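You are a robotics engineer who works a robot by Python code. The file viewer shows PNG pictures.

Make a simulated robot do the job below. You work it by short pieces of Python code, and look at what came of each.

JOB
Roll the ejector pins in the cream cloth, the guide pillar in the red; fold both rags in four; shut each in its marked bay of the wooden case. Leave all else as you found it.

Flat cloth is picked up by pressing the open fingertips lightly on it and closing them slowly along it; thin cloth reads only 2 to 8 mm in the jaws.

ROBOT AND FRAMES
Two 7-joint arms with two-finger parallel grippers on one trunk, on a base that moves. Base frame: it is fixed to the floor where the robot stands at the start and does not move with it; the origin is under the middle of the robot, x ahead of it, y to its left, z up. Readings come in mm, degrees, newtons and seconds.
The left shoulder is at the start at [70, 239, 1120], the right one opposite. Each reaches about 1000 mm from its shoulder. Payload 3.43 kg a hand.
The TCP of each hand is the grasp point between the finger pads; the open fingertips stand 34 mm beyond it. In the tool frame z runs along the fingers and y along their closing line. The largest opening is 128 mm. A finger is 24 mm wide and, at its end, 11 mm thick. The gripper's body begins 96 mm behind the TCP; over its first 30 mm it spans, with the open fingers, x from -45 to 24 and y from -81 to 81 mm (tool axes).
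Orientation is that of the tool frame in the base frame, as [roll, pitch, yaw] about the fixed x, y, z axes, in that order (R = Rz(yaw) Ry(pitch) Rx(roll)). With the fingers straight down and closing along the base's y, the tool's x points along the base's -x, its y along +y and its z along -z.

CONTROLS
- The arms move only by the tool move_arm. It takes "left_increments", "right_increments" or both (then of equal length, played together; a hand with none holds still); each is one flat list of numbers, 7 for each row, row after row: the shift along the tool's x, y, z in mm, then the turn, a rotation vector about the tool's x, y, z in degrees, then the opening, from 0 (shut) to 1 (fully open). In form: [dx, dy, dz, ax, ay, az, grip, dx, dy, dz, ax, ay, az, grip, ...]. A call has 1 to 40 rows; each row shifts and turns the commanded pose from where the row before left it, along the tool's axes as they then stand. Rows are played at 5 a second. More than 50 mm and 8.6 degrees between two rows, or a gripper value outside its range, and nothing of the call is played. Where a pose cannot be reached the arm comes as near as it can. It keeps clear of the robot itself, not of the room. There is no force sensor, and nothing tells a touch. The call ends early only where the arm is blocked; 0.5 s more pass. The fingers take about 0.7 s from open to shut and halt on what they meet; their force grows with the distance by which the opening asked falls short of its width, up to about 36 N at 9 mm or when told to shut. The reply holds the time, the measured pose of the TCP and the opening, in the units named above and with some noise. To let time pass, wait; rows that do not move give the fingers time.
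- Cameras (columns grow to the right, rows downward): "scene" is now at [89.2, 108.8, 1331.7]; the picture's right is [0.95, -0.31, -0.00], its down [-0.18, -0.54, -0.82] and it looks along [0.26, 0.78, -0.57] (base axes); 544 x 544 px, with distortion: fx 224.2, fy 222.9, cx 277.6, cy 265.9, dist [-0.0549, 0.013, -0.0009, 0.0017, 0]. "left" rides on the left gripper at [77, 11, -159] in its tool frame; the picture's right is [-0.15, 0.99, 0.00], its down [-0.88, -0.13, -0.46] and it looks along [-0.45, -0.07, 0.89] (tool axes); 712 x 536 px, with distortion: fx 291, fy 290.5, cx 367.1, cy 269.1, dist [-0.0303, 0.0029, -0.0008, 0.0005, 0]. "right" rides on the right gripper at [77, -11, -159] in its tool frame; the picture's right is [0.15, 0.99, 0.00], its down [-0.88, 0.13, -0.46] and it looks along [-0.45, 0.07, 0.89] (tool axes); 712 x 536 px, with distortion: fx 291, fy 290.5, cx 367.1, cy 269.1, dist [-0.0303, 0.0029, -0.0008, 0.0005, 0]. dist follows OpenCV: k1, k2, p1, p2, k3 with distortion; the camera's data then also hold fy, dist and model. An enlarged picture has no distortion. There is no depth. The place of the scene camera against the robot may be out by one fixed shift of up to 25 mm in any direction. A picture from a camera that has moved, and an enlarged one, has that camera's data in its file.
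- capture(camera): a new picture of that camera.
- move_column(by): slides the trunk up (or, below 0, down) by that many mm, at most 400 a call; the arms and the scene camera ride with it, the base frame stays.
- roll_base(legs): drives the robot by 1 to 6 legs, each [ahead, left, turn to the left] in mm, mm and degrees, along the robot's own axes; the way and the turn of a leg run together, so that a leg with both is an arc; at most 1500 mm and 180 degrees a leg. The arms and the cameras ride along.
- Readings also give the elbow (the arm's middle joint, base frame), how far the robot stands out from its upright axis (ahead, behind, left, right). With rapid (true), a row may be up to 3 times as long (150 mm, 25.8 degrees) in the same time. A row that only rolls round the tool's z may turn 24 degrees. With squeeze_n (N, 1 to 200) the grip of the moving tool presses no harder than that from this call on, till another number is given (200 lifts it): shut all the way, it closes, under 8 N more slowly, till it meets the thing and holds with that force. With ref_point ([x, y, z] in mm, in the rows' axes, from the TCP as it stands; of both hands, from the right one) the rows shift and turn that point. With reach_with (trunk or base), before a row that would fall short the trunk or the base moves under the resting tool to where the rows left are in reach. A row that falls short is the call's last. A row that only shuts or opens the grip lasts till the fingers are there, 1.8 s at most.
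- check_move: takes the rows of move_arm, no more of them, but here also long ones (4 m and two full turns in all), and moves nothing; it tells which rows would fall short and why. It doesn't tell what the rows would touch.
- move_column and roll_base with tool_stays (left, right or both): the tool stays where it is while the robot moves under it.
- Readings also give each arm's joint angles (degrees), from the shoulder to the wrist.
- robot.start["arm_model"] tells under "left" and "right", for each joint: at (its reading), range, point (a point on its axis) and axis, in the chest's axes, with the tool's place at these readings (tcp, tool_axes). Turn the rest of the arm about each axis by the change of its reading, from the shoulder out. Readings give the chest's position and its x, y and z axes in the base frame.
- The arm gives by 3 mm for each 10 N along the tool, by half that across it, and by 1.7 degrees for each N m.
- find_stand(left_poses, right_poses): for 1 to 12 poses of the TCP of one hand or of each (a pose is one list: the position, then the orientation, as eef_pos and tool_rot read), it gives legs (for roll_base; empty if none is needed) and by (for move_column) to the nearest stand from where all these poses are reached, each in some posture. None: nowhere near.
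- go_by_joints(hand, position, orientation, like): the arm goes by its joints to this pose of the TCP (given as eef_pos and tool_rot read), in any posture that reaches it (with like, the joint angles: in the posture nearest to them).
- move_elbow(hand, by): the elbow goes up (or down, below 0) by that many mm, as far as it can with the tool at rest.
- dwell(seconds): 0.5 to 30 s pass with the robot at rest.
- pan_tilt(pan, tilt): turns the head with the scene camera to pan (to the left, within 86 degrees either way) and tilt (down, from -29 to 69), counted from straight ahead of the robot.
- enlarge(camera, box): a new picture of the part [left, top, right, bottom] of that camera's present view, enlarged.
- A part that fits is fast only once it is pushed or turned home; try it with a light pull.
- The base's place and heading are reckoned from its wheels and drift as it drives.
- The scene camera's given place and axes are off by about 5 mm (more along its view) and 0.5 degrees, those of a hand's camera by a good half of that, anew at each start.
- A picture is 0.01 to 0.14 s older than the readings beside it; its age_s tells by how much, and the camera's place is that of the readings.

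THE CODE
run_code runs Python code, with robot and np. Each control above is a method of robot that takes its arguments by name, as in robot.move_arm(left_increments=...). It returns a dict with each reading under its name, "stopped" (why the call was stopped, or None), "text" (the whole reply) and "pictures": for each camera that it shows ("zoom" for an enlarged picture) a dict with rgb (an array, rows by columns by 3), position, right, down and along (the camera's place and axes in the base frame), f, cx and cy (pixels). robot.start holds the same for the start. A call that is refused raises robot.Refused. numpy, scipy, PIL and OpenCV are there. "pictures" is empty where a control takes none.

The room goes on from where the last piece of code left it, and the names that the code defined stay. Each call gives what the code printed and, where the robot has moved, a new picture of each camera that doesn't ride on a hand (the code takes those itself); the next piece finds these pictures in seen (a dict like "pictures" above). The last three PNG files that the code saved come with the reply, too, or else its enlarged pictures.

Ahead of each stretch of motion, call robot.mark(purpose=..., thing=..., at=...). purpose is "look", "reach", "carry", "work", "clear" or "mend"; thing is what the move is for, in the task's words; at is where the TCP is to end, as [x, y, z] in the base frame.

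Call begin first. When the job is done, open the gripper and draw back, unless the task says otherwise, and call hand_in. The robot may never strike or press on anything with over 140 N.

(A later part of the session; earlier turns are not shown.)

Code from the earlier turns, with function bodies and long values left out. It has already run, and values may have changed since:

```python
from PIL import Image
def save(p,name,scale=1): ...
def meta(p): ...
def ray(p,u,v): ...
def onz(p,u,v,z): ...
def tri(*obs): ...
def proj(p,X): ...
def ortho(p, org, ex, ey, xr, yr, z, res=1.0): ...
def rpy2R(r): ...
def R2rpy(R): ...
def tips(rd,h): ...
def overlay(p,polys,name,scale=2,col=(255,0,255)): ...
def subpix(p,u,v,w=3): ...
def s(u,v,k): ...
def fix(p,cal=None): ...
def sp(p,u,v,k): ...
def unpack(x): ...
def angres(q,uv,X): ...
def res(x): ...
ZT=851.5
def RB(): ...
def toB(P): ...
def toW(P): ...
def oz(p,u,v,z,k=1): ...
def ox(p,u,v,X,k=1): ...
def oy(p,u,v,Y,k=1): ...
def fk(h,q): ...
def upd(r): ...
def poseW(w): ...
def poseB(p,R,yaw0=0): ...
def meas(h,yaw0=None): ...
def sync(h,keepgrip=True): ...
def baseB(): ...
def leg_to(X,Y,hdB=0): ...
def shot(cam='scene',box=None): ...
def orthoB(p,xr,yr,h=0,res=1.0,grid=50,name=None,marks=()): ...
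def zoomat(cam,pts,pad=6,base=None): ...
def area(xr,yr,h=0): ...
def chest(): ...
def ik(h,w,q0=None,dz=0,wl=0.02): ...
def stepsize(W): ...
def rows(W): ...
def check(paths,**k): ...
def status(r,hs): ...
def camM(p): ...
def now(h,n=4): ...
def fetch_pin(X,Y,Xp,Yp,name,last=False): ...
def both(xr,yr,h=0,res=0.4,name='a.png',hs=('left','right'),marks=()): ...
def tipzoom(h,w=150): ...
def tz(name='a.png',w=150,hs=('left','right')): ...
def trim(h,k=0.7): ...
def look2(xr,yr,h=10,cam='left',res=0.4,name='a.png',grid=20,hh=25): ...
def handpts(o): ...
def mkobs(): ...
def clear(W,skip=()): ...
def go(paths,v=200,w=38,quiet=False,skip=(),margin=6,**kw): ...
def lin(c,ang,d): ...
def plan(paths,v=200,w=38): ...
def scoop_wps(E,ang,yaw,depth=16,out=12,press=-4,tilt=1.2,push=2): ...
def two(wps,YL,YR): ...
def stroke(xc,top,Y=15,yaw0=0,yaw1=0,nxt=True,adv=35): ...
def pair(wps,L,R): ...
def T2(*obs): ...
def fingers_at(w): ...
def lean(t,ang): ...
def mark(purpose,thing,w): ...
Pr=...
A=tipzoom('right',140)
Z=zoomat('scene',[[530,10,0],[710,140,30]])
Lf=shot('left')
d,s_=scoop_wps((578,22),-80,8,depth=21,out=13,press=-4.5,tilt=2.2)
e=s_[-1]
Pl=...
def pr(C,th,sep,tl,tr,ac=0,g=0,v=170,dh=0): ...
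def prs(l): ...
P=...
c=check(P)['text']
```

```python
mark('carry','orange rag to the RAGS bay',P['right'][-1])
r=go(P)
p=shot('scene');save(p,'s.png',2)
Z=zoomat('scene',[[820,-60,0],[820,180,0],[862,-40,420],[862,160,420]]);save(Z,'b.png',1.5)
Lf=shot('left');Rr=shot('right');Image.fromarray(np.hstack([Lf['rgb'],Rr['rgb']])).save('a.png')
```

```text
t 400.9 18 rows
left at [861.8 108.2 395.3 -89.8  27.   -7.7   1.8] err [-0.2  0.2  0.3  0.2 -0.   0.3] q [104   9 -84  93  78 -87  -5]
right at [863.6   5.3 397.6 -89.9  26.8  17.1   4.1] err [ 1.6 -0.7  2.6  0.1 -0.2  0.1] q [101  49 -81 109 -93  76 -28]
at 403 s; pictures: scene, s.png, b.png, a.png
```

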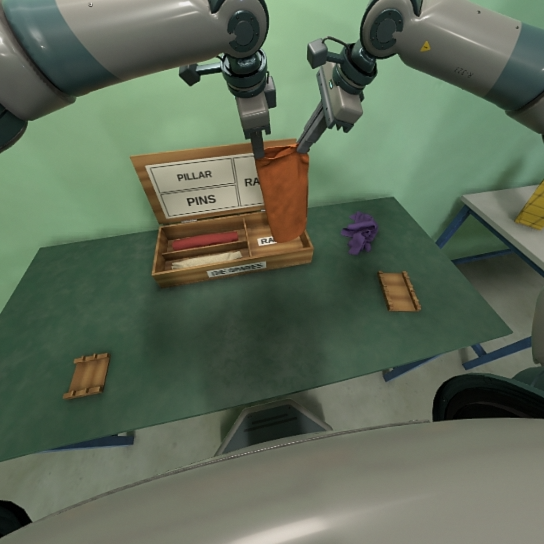

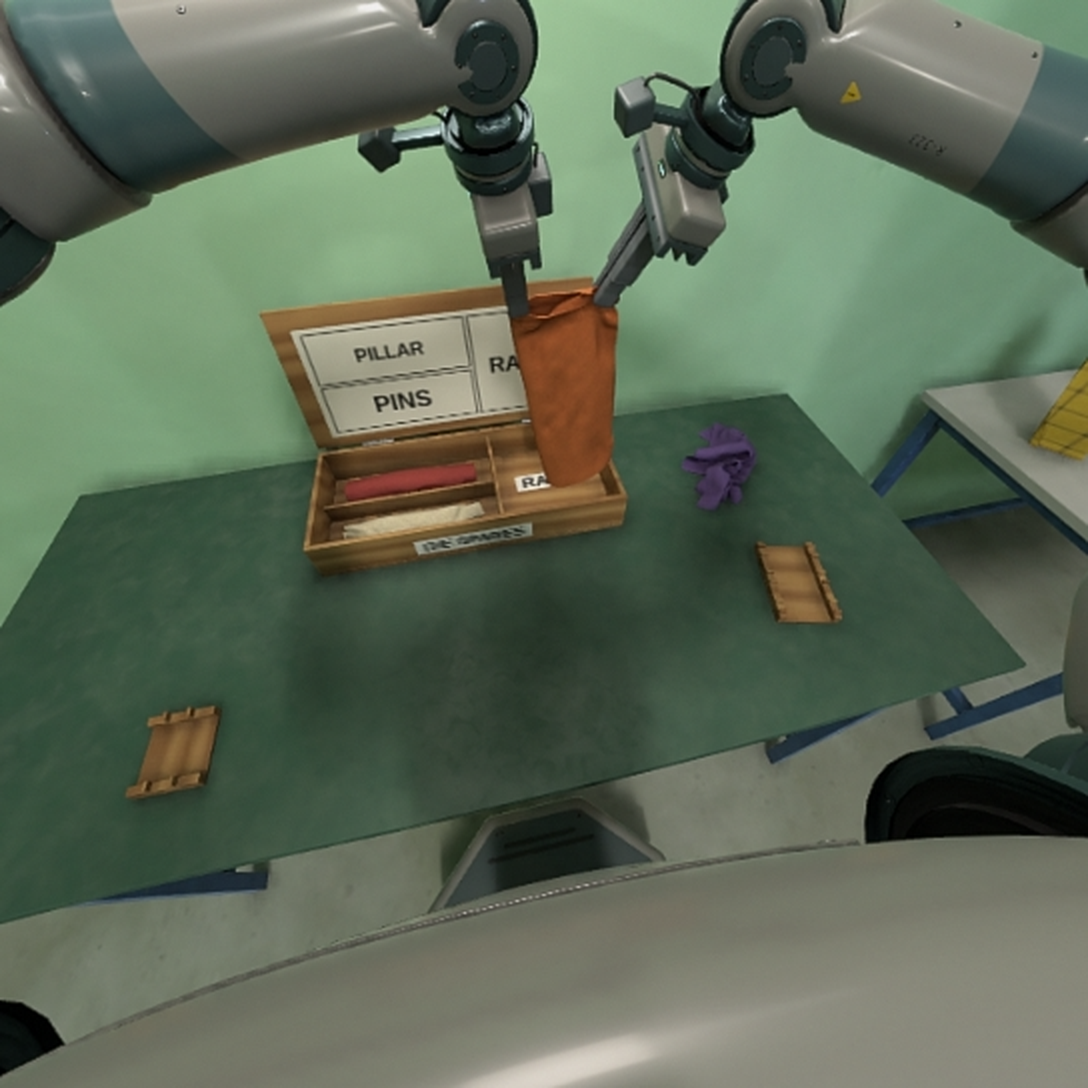

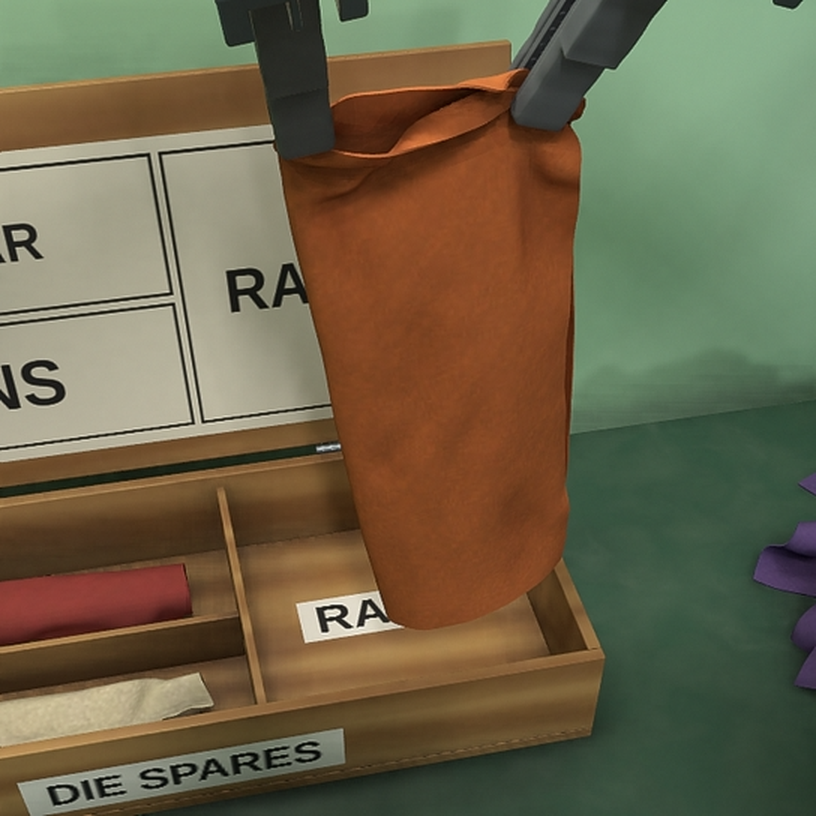

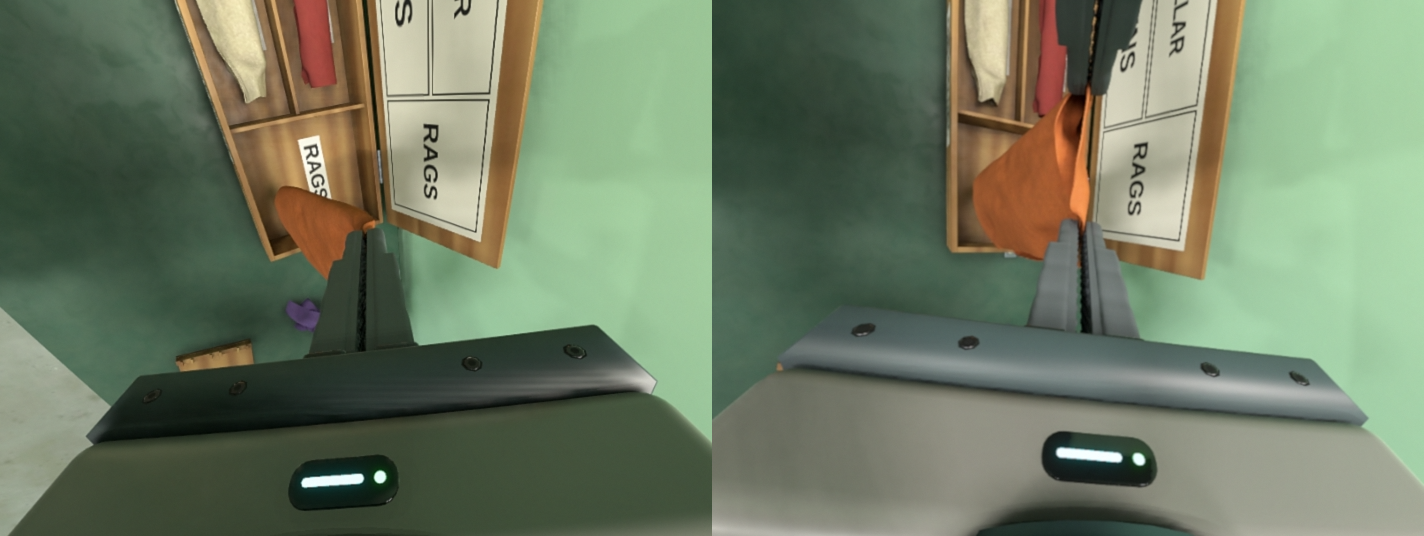

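```python
A=shot('left',[220,140,420,290]);B=shot('right',[220,90,460,270])
Image.fromarray(np.hstack([A['rgb'][:530],B['rgb'][:530]])).save('a.png')
for hh in (100,110):
    print(hh,[tuple(np.round(oz(Z,*uv,ZT+hh,1.5)[:2]).astype(int).tolist()) for uv in [(393,620),(420,630),(480,615),(530,590),(560,565),(568,530)]])
Image.fromarray(np.hstack([np.array(orthoB(p,(780,960),(-80,180),105,0.55,grid=20)) for p in (A,B,Z)])).save('b.png')
```

```text
100 [(850, 74), (838, 60), (843, 20), (857, -16), (875, -41), (906, -56)]
110 [(841, 76), (829, 62), (833, 23), (848, -12), (865, -37), (895, -52)]
at 403 s; pictures: a.png, b.png
```

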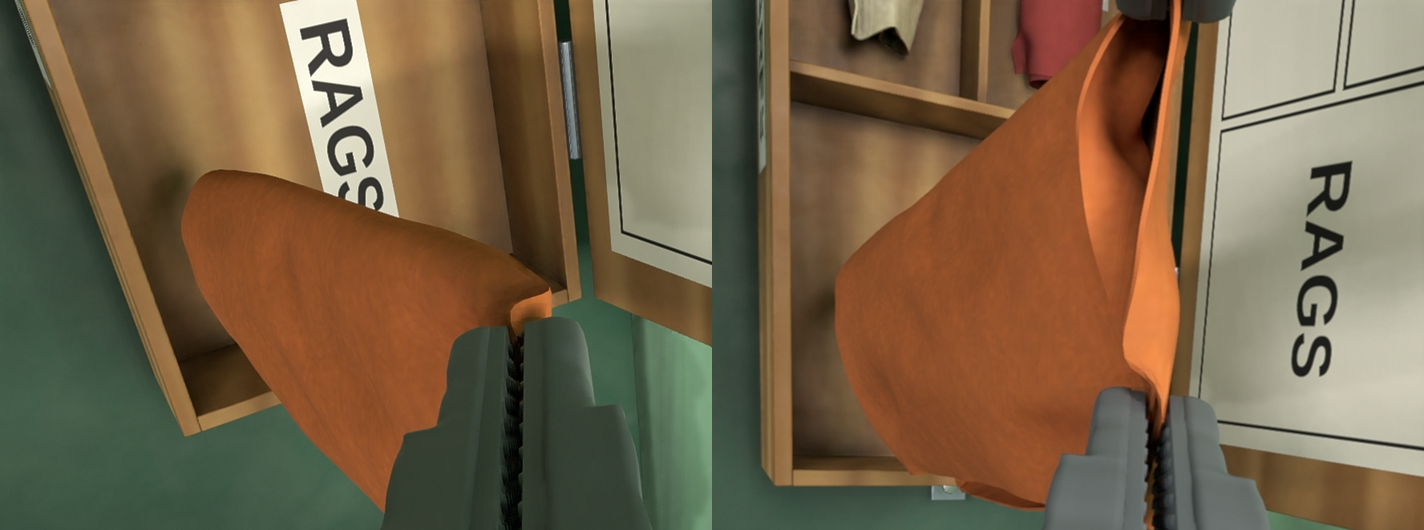

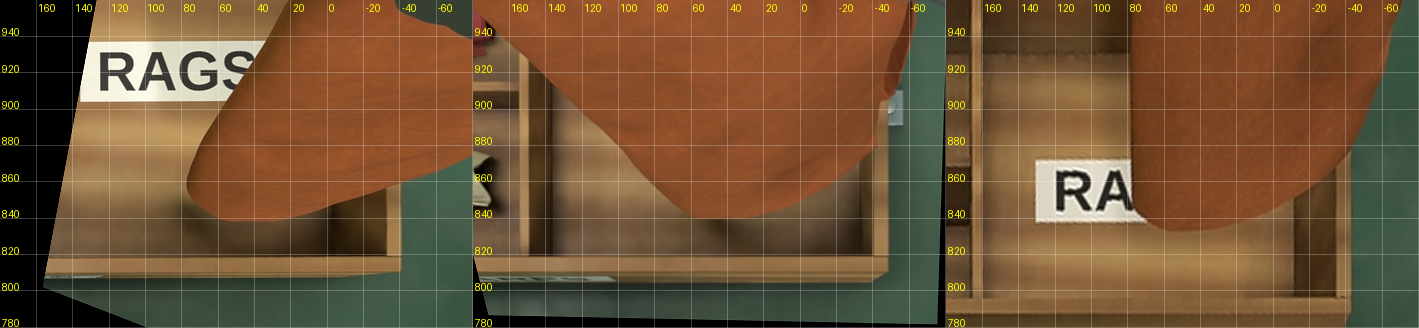

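```python
P=prs([((850,68,345),-90,104,8,17,24,0,110,9),((846,68,305),-90,104,8,17,22,0,90,11),((872,68,284),-90,104,8,17,22,0,90,11),((912,68,254),-90,104,8,17,23,0,100,11)])
c=check(P)['text'];print(c[:700]);print({h:{k:round(float(d)) for k,d in clear(W).items() if d<60} for h,W in plan(P).items()})
if 'every row' in c:
    mark('work','orange rag: lay its lower half in the RAGS bay',P['right'][-1])
    r=go(P)
    Z=zoomat('scene',[[820,-60,0],[820,180,0],[912,-40,280],[912,160,280]]);save(Z,'b.png',1.5)
    Lf=shot('left');Rr=shot('right');A=zoomat('left',area((810,980),(-50,165),80));B=zoomat('right',area((810,980),(-50,165),80))
    Image.fromarray(np.hstack([A['rgb'][:530],B['rgb'][:530]])).save('a.png')
```

```text
8 rows: every row is in reach
every row is in reach
{'left': {}, 'right': {}}
t 405.5 8 rows
left at [912.7 119.6 265.5 -89.8  23.   -8.    1.8] err [ 0.7 -0.4  0.5  0.2 -0.  -0. ] q [ 93   9 -89  85  72 -79 -12]
right at [914.2  17.2 253.6 -90.1  22.6  17.2   4.1] err [ 2.2  1.2 -0.4 -0.1 -0.4  0.2] q [  89   45  -86  100 -100   66  -33]
at 406 s; pictures: scene, b.png, a.png
```

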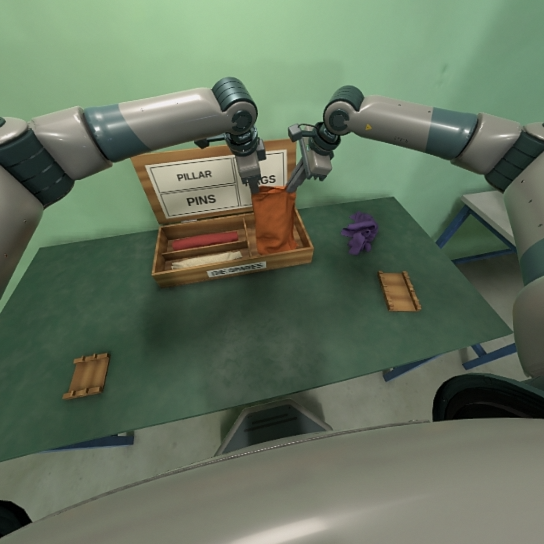

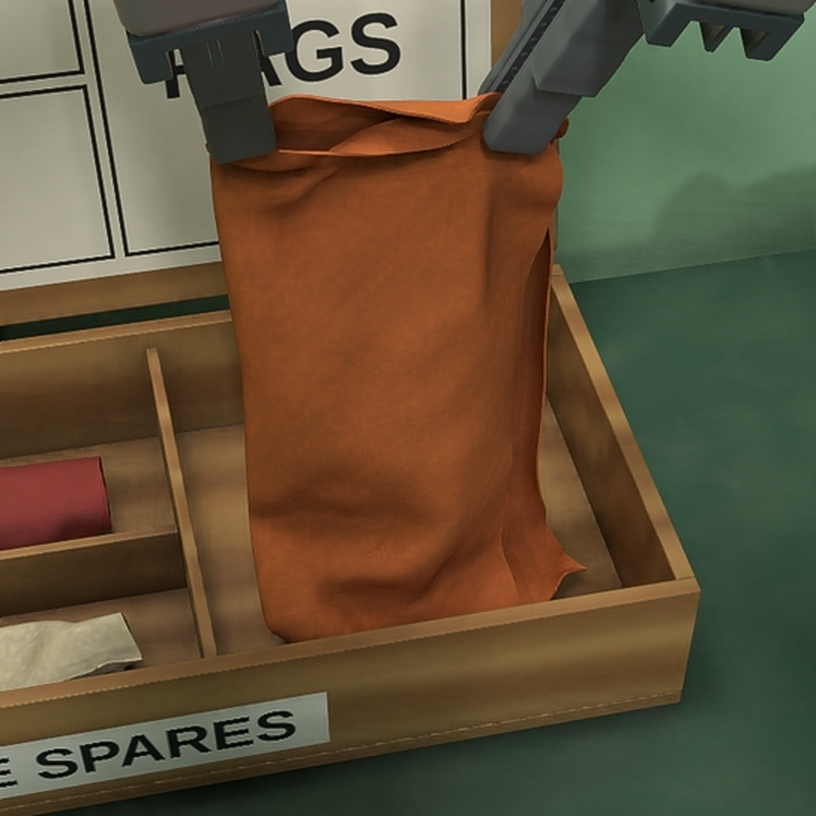

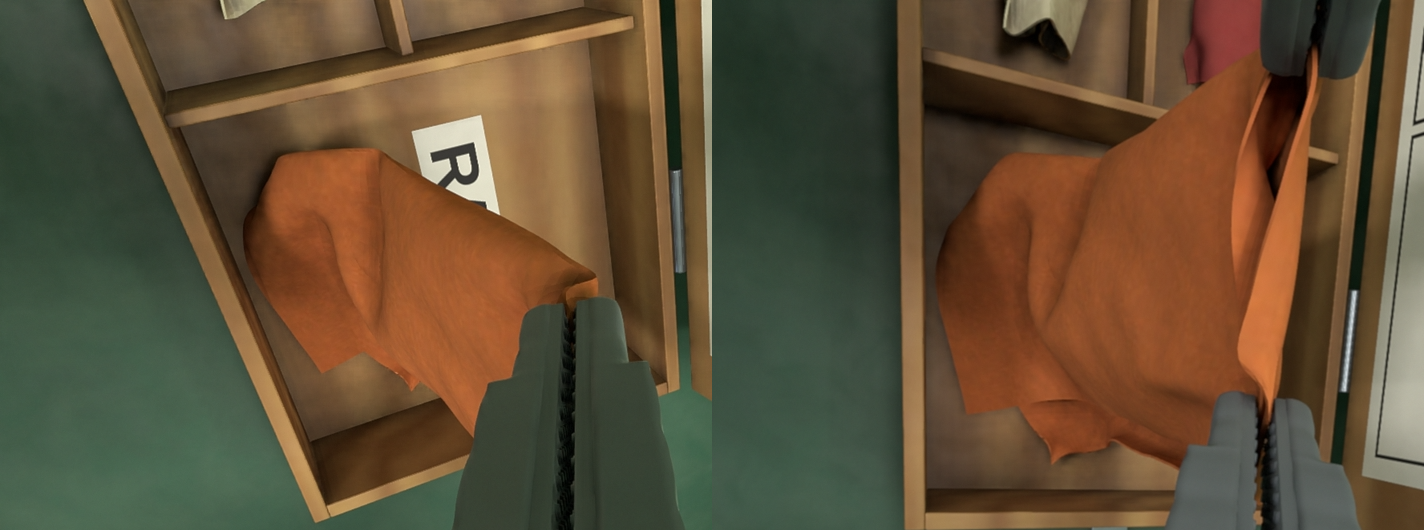

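```python
Image.fromarray(np.hstack([np.array(orthoB(p,(810,960),(-50,165),11,0.33,grid=20)) for p in (A,B)])).save('b.png')
print(T2((A,323,373,1),(B,967-712,413,1)),T2((A,411,389,1),(B,1054-712,462,1)),T2((A,279,155,1),(B,1008-712,155,1)))
```

```text
(array([843.3,  -0.7,  14.2]), [0.9, 0.9]) (array([890.1, -26.3,  21.3]), [1.7, 1.7]) (array([859.9, 132. ,  44.6]), [1.2, 1.2])
at 406 s; pictures: b.png
```

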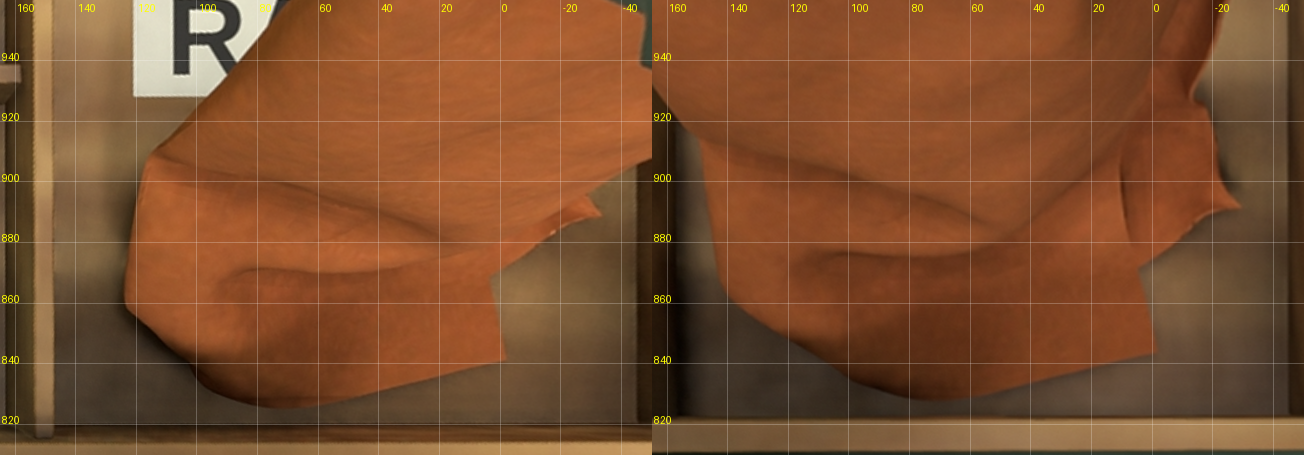

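```python
print(T2((A,378,150,1),(B,1105-712,157,1)),T2((A,245,228,1),(B,937-712,262,1)),T2((A,378,150,1),(Z,250,512,1.5)),T2((A,279,155,1),(Z,268,630,1.5)))
A2=zoomat('left',area((825,925),(-30,140),45));B2=zoomat('right',area((825,925),(-30,140),45));Z2=zoomat('scene',area((850,925),(-30,140),100))
Image.fromarray(np.hstack([A2['rgb'][:530],B2['rgb'][:530]])).save('a.png');save(Z2,'b.png',1.7)
```

```text
(array([901.2, 132. ,  76.9]), [1.6, 1.6]) (array([829.3,  83. , -20.8]), [0.3, 0.3]) (array([899.4, 132.6,  79.5]), [0.3, 0.3]) (array([858.7, 132.6,  44. ]), [0.6, 0.6])
at 406 s; pictures: a.png, b.png
```

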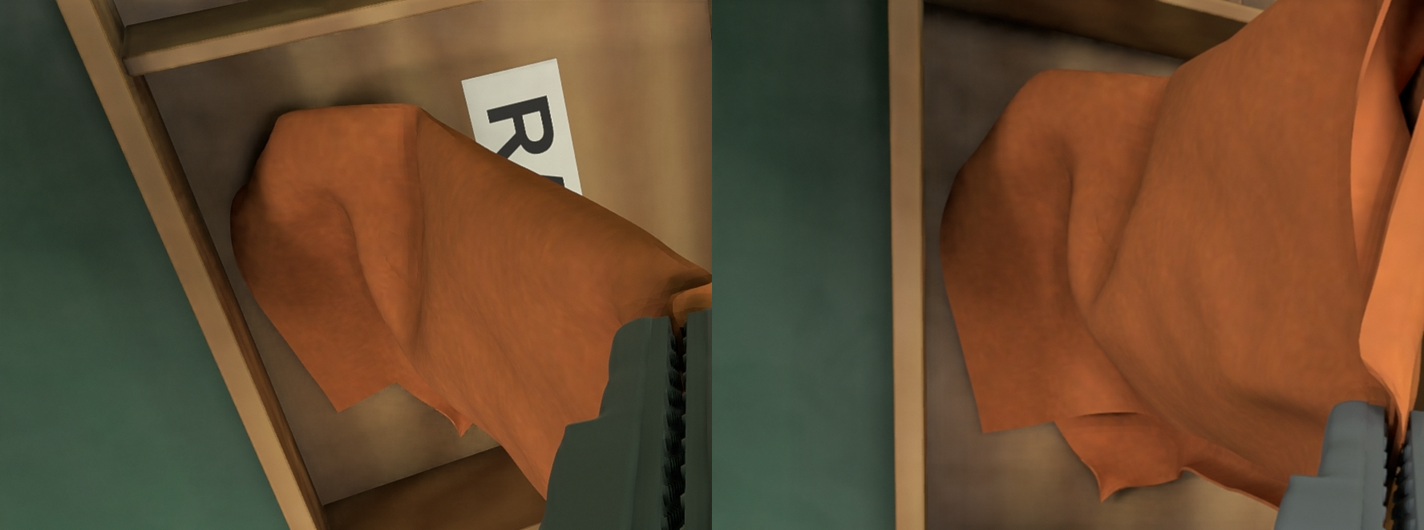

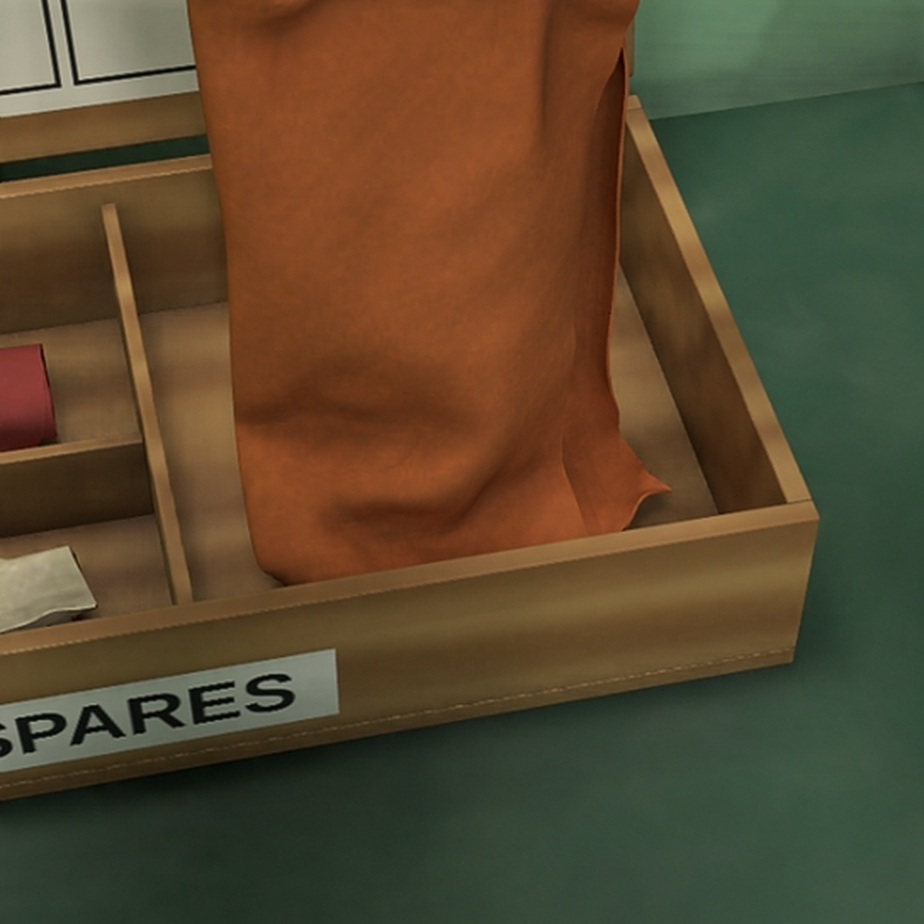

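```python
P=prs([((885,68,320),-90,104,8,17,24,0,170,11),((850,72,385),-90,104,8,17,22,0,170,11),((780,80,385),-90,104,8,17,15,0,150,11),((765,85,330),-90,104,8,17,8,0,110,11),((750,88,290),-90,104,8,17,2,0,100,11),
       ((690,90,274),-90,104,8,17,-8,0,130,11),((620,90,261),-90,104,8,17,-16,0,140,11),((555,90,238),-90,104,8,17,-22,0,140,11),((510,90,200),-90,104,8,17,-25,0,120,11)])
c=check(P)['text'];print(c[:700]);print({h:{k:round(float(d)) for k,d in clear(W).items() if d<60} for h,W in plan(P).items()})
if 'every row' in c:
    mark('mend','orange rag: draw it flat on the bench',P['right'][-1])
    r=go(P)
    Z=zoomat('scene',[[500,-20,0],[720,180,0],[510,0,220],[510,160,220]]);save(Z,'b.png',1.5)
    A=zoomat('left',area((520,720),(-20,180),40));B=zoomat('right',area((520,720),(-20,180),40))
    Image.fromarray(np.hstack([A['rgb'][:530],B['rgb'][:530]])).save('a.png')
```

```text
19 rows: every row is in reach
every row is in reach
{'left': {}, 'right': {}}
t 410.5 19 rows
left at [510.2 141.6 210.3 -90.  -25.   -7.8   1.8] err [ 0.2 -0.4 -0.7  0.  -0.   0.2] q [ 81  14 -84 120 106 -83  16]
right at [510.4  36.3 202.  -90.  -25.1  17.1   4.1] err [ 0.4 -1.7  2.   0.  -0.1  0.1] q [ 84  54 -90 135 -68  77 -13]
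at 411 s; pictures: scene, b.png, a.png
```

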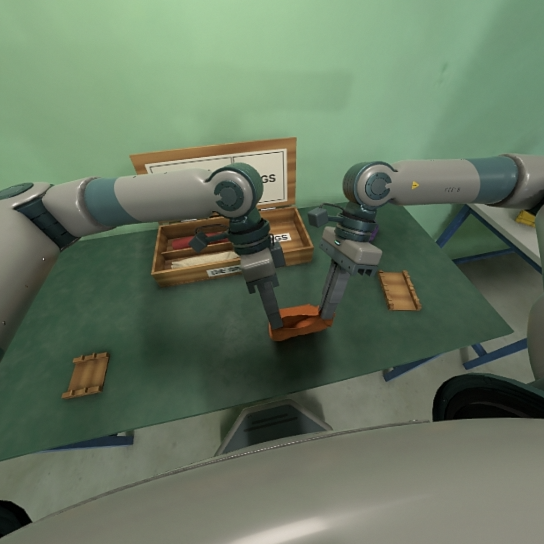

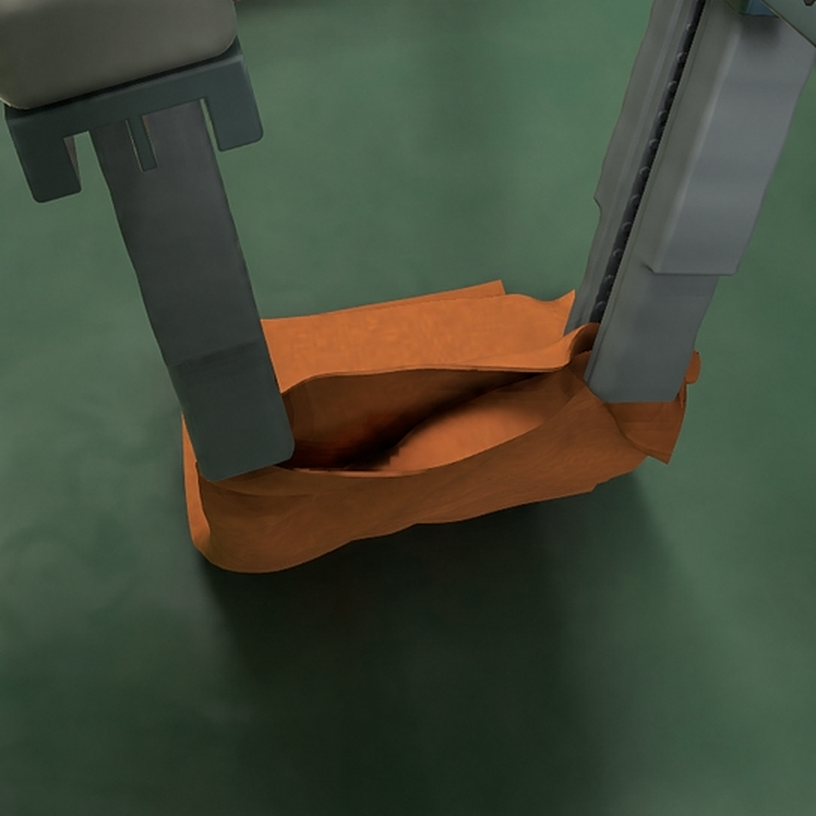

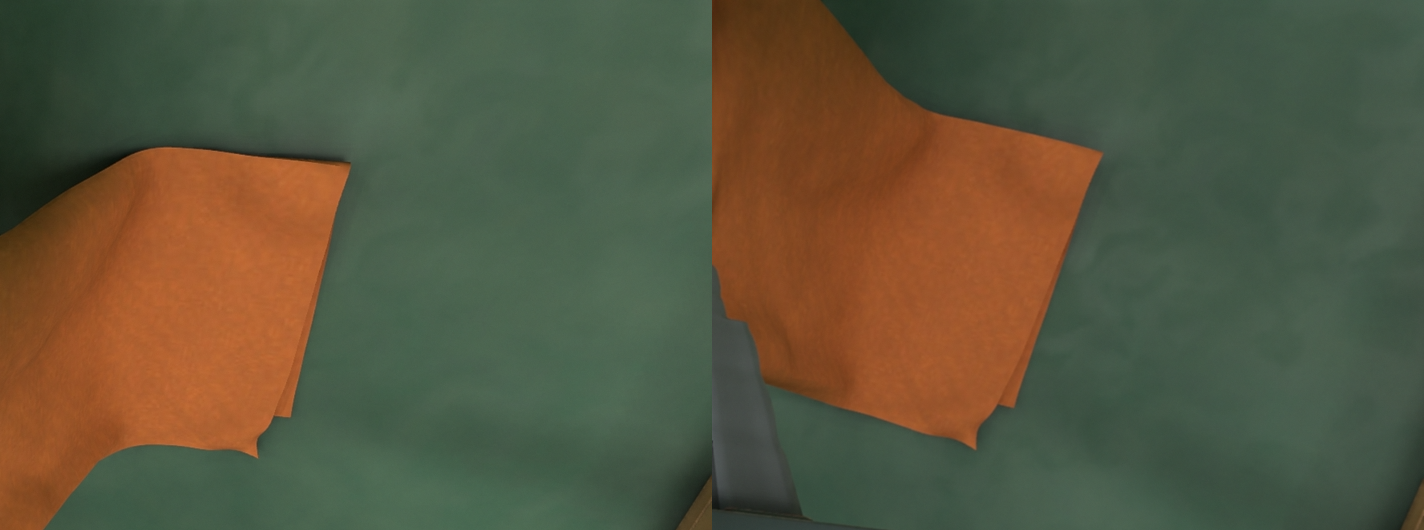

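```python
Image.fromarray(np.hstack([np.array(orthoB(p,(500,680),(-30,180),3,0.33,grid=20)) for p in (A,B)])).save('b.png')
print(T2((A,350,164,1),(B,1103-712,153,1)),T2((A,291,417,1),(B,1014-712,407,1)),T2((A,258,458,1),(B,976-712,450,1)))
tz('a.png',170)
```

```text
(array([645.7, 139.9,  13.1]), [0.8, 0.8]) (array([643.9,   6.5,   4.3]), [0.1, 0.1]) (array([632. , -21.7,   5.8]), [0.2, 0.2])
at 411 s; pictures: b.png, a.png
```

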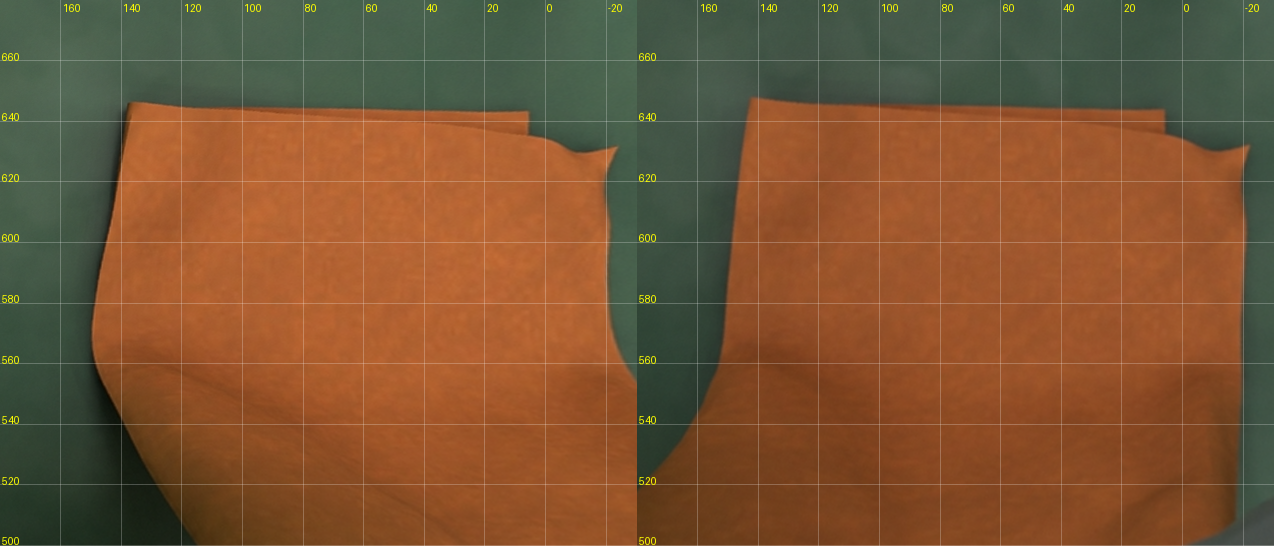

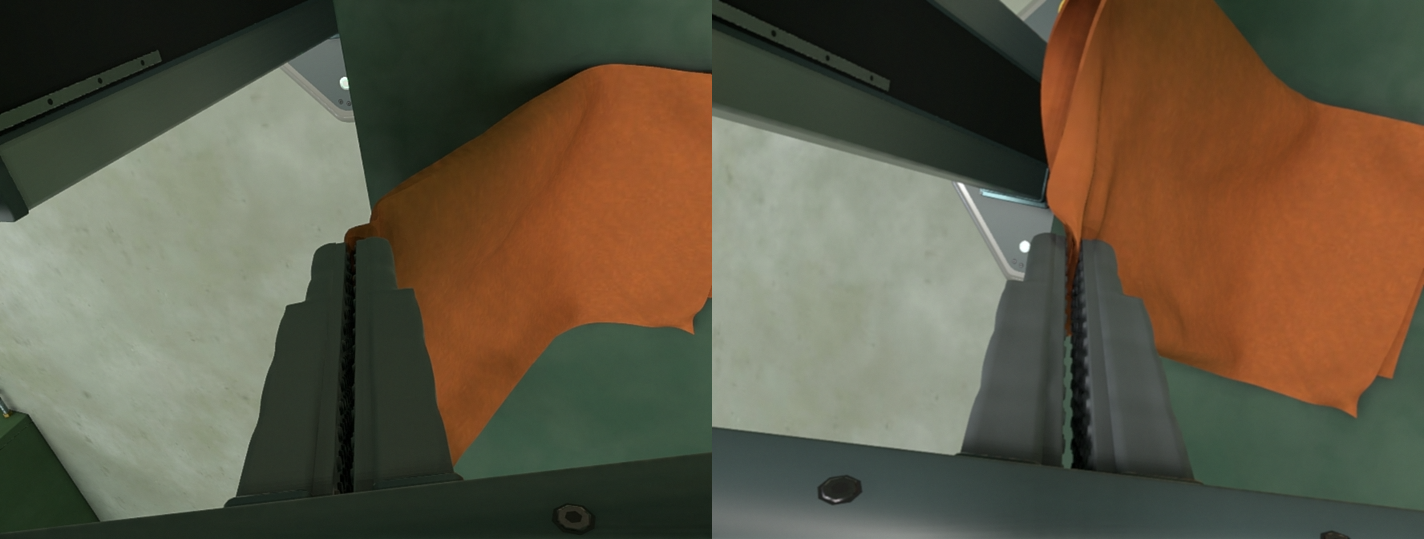

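```python
def lr(l,tl=8,tr=17):
    return {'left':[(a[0],a[1],a[2],-90,a[6],-tl,0,a[7]) for a in l],'right':[(a[3],a[4],a[5],-90,a[6],tr,0,a[7]) for a in l]}
P=lr([(490,141,170,490,37,160,-26,110),(480,139,138,481,35,128,-27,90),(505,136,114,502,32,107,-27,110),(555,132,74,547,28,70,-27,130),(600,129,42,588,25,40,-26,120),(624,128,24,610,24,24,-24,70)])
c=check(P)['text'];print(c[:700]);print({h:{k:round(float(d)) for k,d in clear(W).items() if d<60} for h,W in plan(P).items()})
if 'every row' in c:
    mark('work','orange rag: second fold',P['right'][-1])
    r=go(P)
    Z=zoomat('scene',[[470,-40,0],[660,170,0],[660,-40,40],[470,170,0]]);save(Z,'b.png',1.5)
    A=zoomat('left',area((470,660),(-30,170),30));B=zoomat('right',area((470,660),(-30,170),30))
    Image.fromarray(np.hstack([A['rgb'][:530],B['rgb'][:530]])).save('a.png')
    Image.fromarray(np.hstack([np.array(orthoB(p,(470,670),(-40,170),6,0.45,grid=20)) for p in (A,B,Z)])).save('c.png')
```

```text
12 rows: every row is in reach
every row is in reach
{'left': {}, 'right': {}}
t 414.1 12 rows
left at [624.9 126.8  24.6 -89.9 -24.2  -8.1   1.8] err [ 0.9 -1.2  0.6  0.1 -0.2 -0.1] q [ 69  11 -93  92  94 -80 -11]
right at [609.7  21.5  25.8 -89.8 -24.2  17.    4.1] err [-0.3 -2.5  1.8  0.2 -0.2  0. ] q [ 70  47 -96 109 -80  72 -34]
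at 414 s; pictures: scene, b.png, a.png, c.png
```

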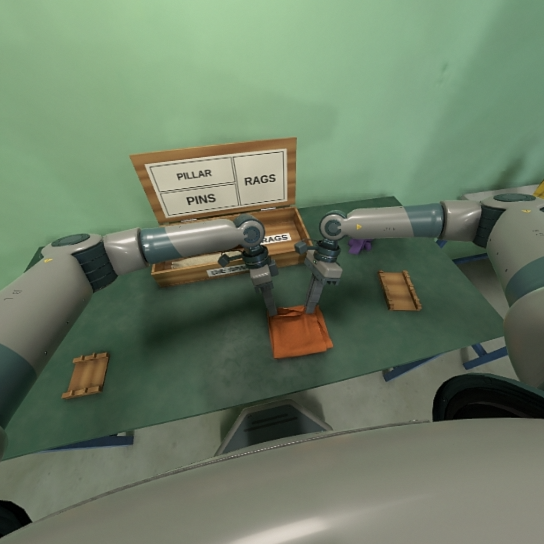

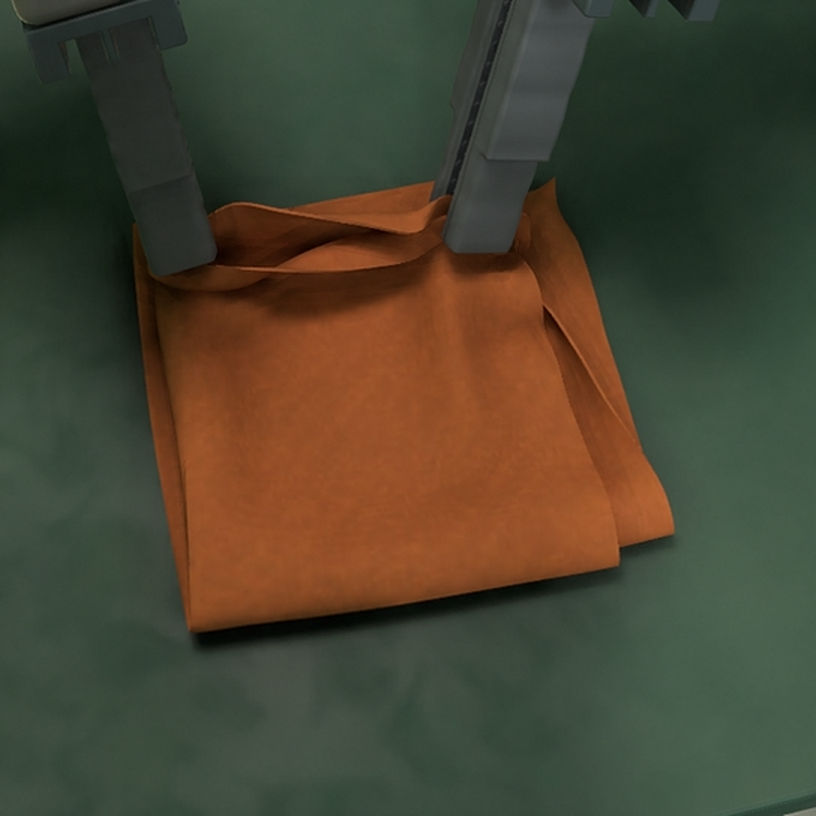

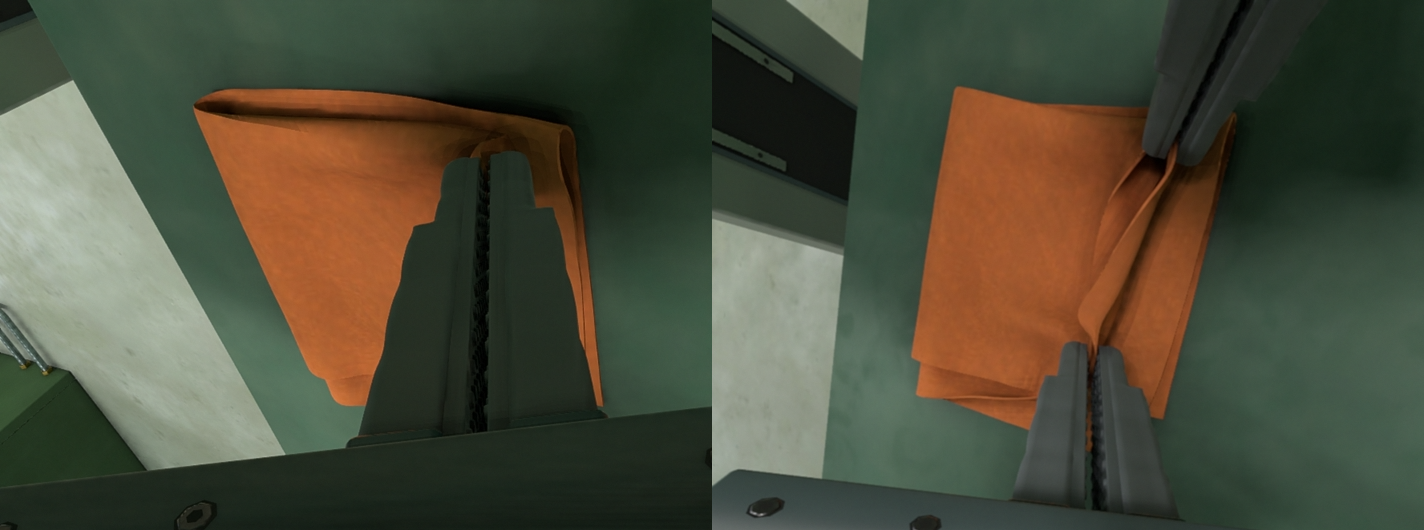

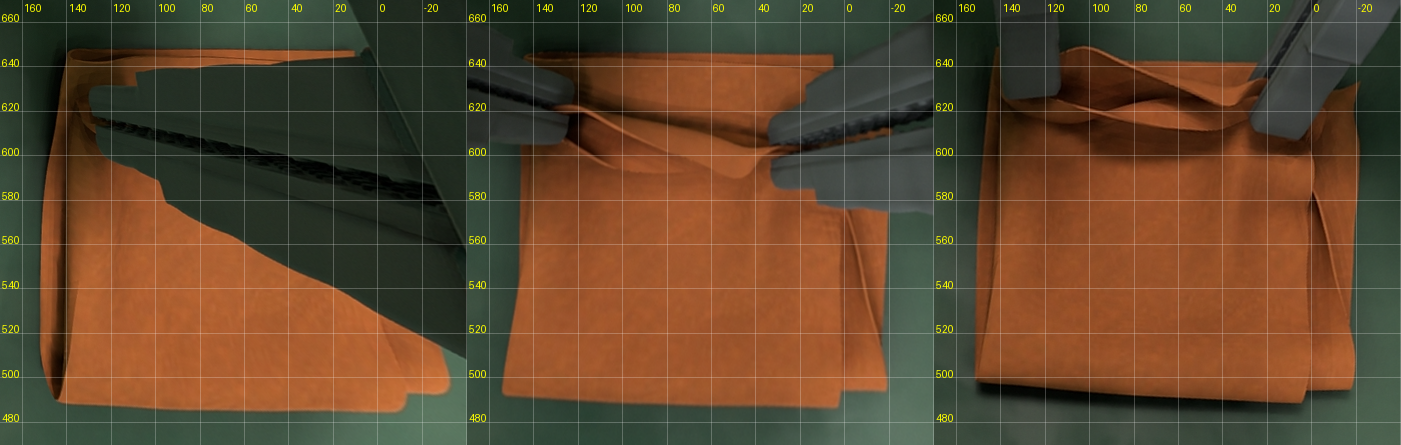

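```python
trim('left');trim('right')
P={'left':[(626,130,17,-90,-12,-2,0,-0.6),(641,129,17,-90,-7,0,36,-0.7),(641,129,-3.5,-90,-6,0,36,35)],
   'right':[(611,19,20,-90,-16,25,0,-0.6),(611,19,19,-90,-12,26,0,-0.7),(611,19,18,-90,-12,26,0,35)]}
c=check(P)['text'];print(c[:700])
if 'every row' in c:
    mark('reach','folded orange rag: all four layers, left corner',P['left'][-1])
    r=go(P)
    Z=zoomat('scene',[[590,-30,0],[670,170,0],[670,-30,40],[590,170,0]]);save(Z,'b.png',1.5)
    B=zoomat('right',area((600,670),(60,150),30))
    Image.fromarray(np.hstack([tipzoom('left',110)['rgb'][:530],B['rgb'][:530]])).save('a.png')
```

```text
9 rows: every row is in reach
every row is in reach
t 416.3 9 rows
left at [641.1 128.9   1.7 -89.9  -6.3  -0.1  36.4] err [ 0.1 -0.1  5.2  0.1 -0.3 -0.1] q [  72    7 -100   99   76  -80    4]
right at [611.3  18.9  16.8 -89.9 -12.5  25.9   4.1] err [ 0.3 -0.1 -1.2  0.1 -0.5 -0.1] q [ 66  56 -95 116 -88  58 -36]
at 416 s; pictures: scene, b.png, a.png
```

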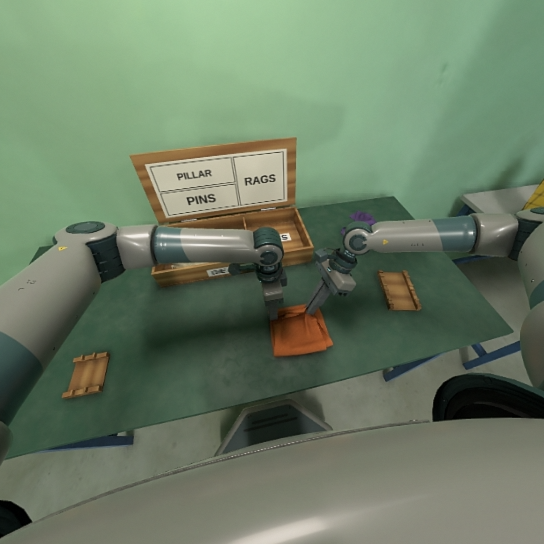

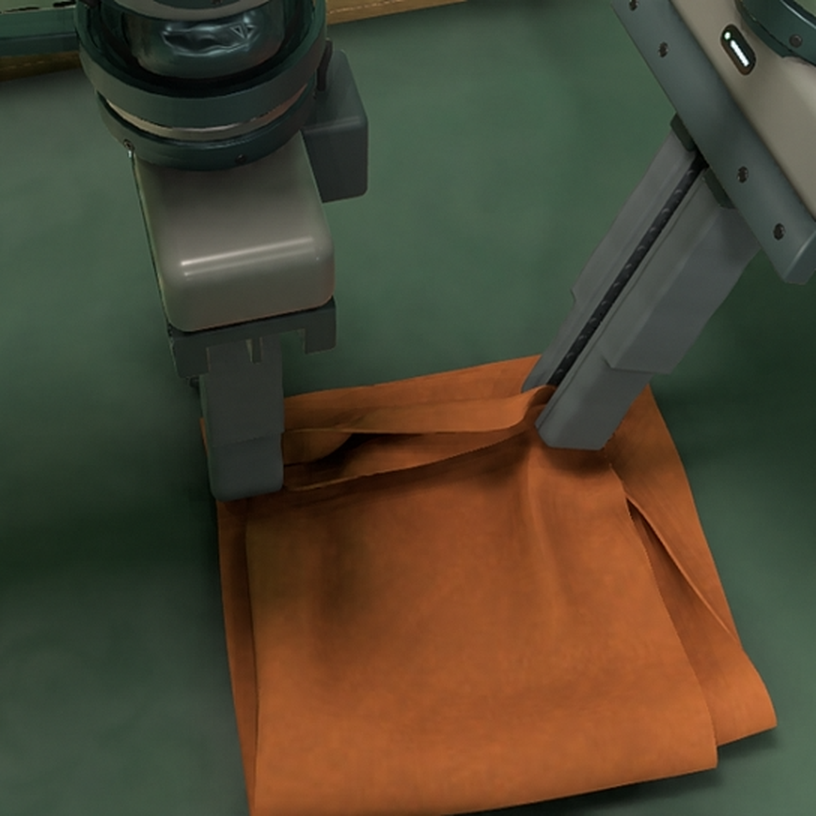

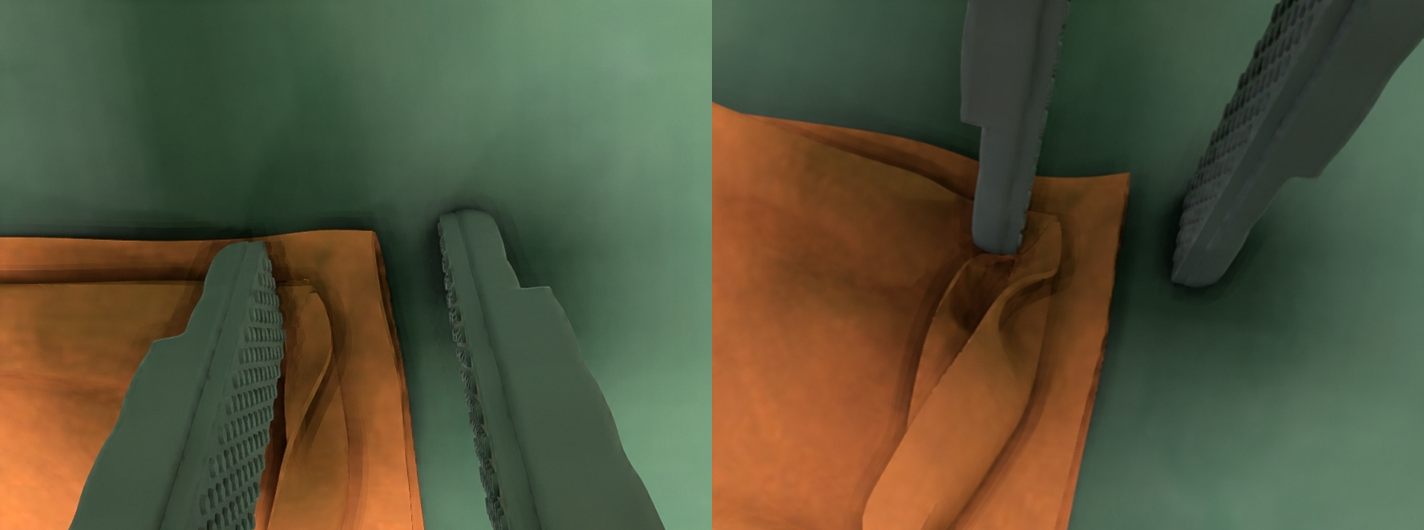

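```python
P={'left':[(640,128,19,-90,-5,0,42,60),(631,128,18,-90,-4,0,58,-0.4),(631,128,5,-90,-4,0,58,50),(639,128,4,-90,-5,0,40,-0.6),(639,128,-3,-90,-5,0,40,25)]}
r=go(P)
B=zoomat('right',area((590,670),(60,150),30))
Image.fromarray(np.hstack([tipzoom('left',110)['rgb'][:530],B['rgb'][:530]])).save('a.png')
```

```text
t 418.6 9 rows
left at [638.6 128.1   1.8 -89.9  -4.8  -0.   39.8] err [-0.4  0.1  4.8  0.1  0.2 -0. ] q [  72    7 -101  100   75  -80    6]
at 419 s; pictures: scene, a.png
```

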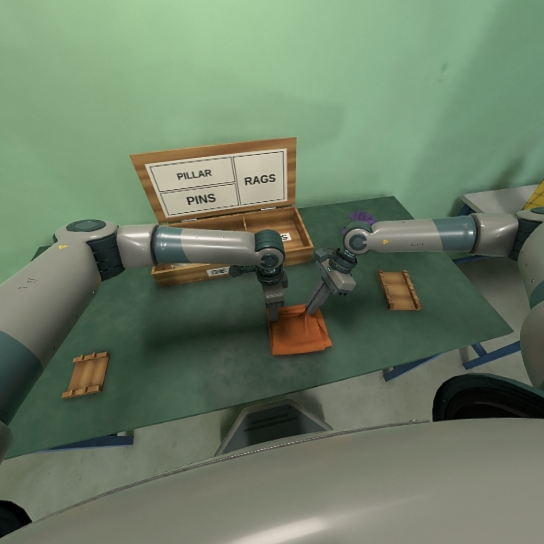

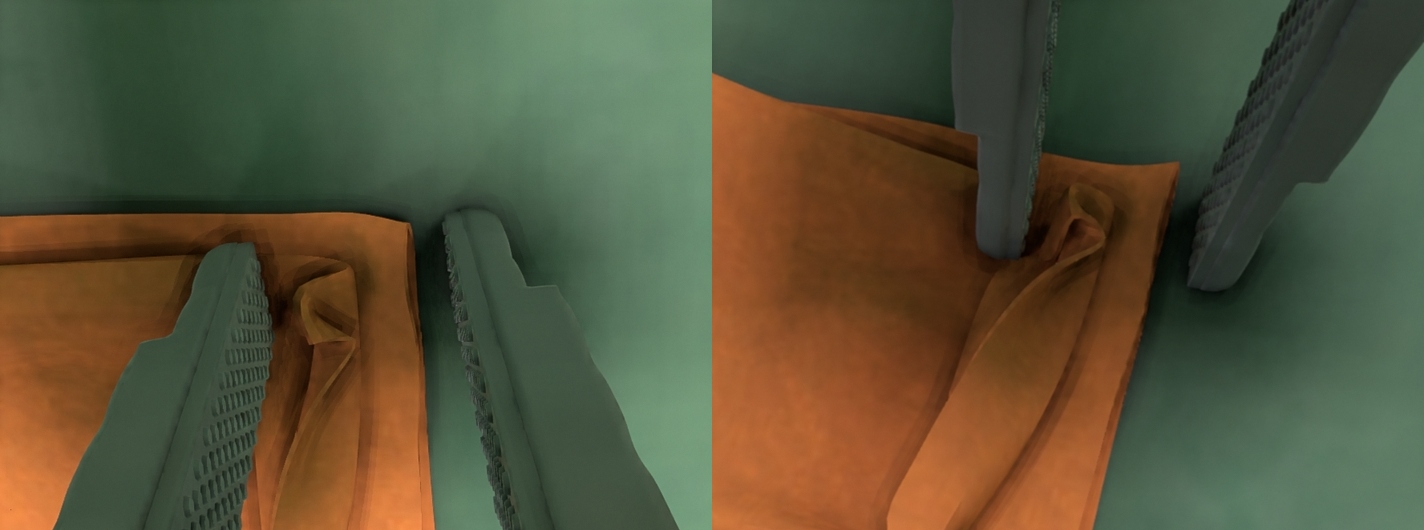

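```python
P={'left':[(630,128,-3,-90,-5,0,20,-0.9),(623,128,-2.5,-90,-3,0,0,-0.9),(624,128,0,-90,-2,0,0,-0.4),(628,129,22,-90,-8,-8,0,60),(630,130,28,-90,-10,-22,0,-0.6)]}
r=go(P)
Z=zoomat('scene',[[570,-30,0],[670,170,0],[670,-30,40],[570,170,0]]);save(Z,'b.png',1.5)
B=zoomat('right',area((590,670),(0,150),30))
Image.fromarray(np.hstack([tipzoom('left',150)['rgb'][:530],B['rgb'][:530]])).save('a.png')
```

```text
t 422.0 15 rows
left at [628.9 129.9  28.3 -89.9 -10.  -21.9   4. ] err [-1.1 -0.1  0.3  0.1  0.   0.1] q [ 68  22 -94 109  77 -64  -3]
at 422 s; pictures: scene, b.png, a.png
```

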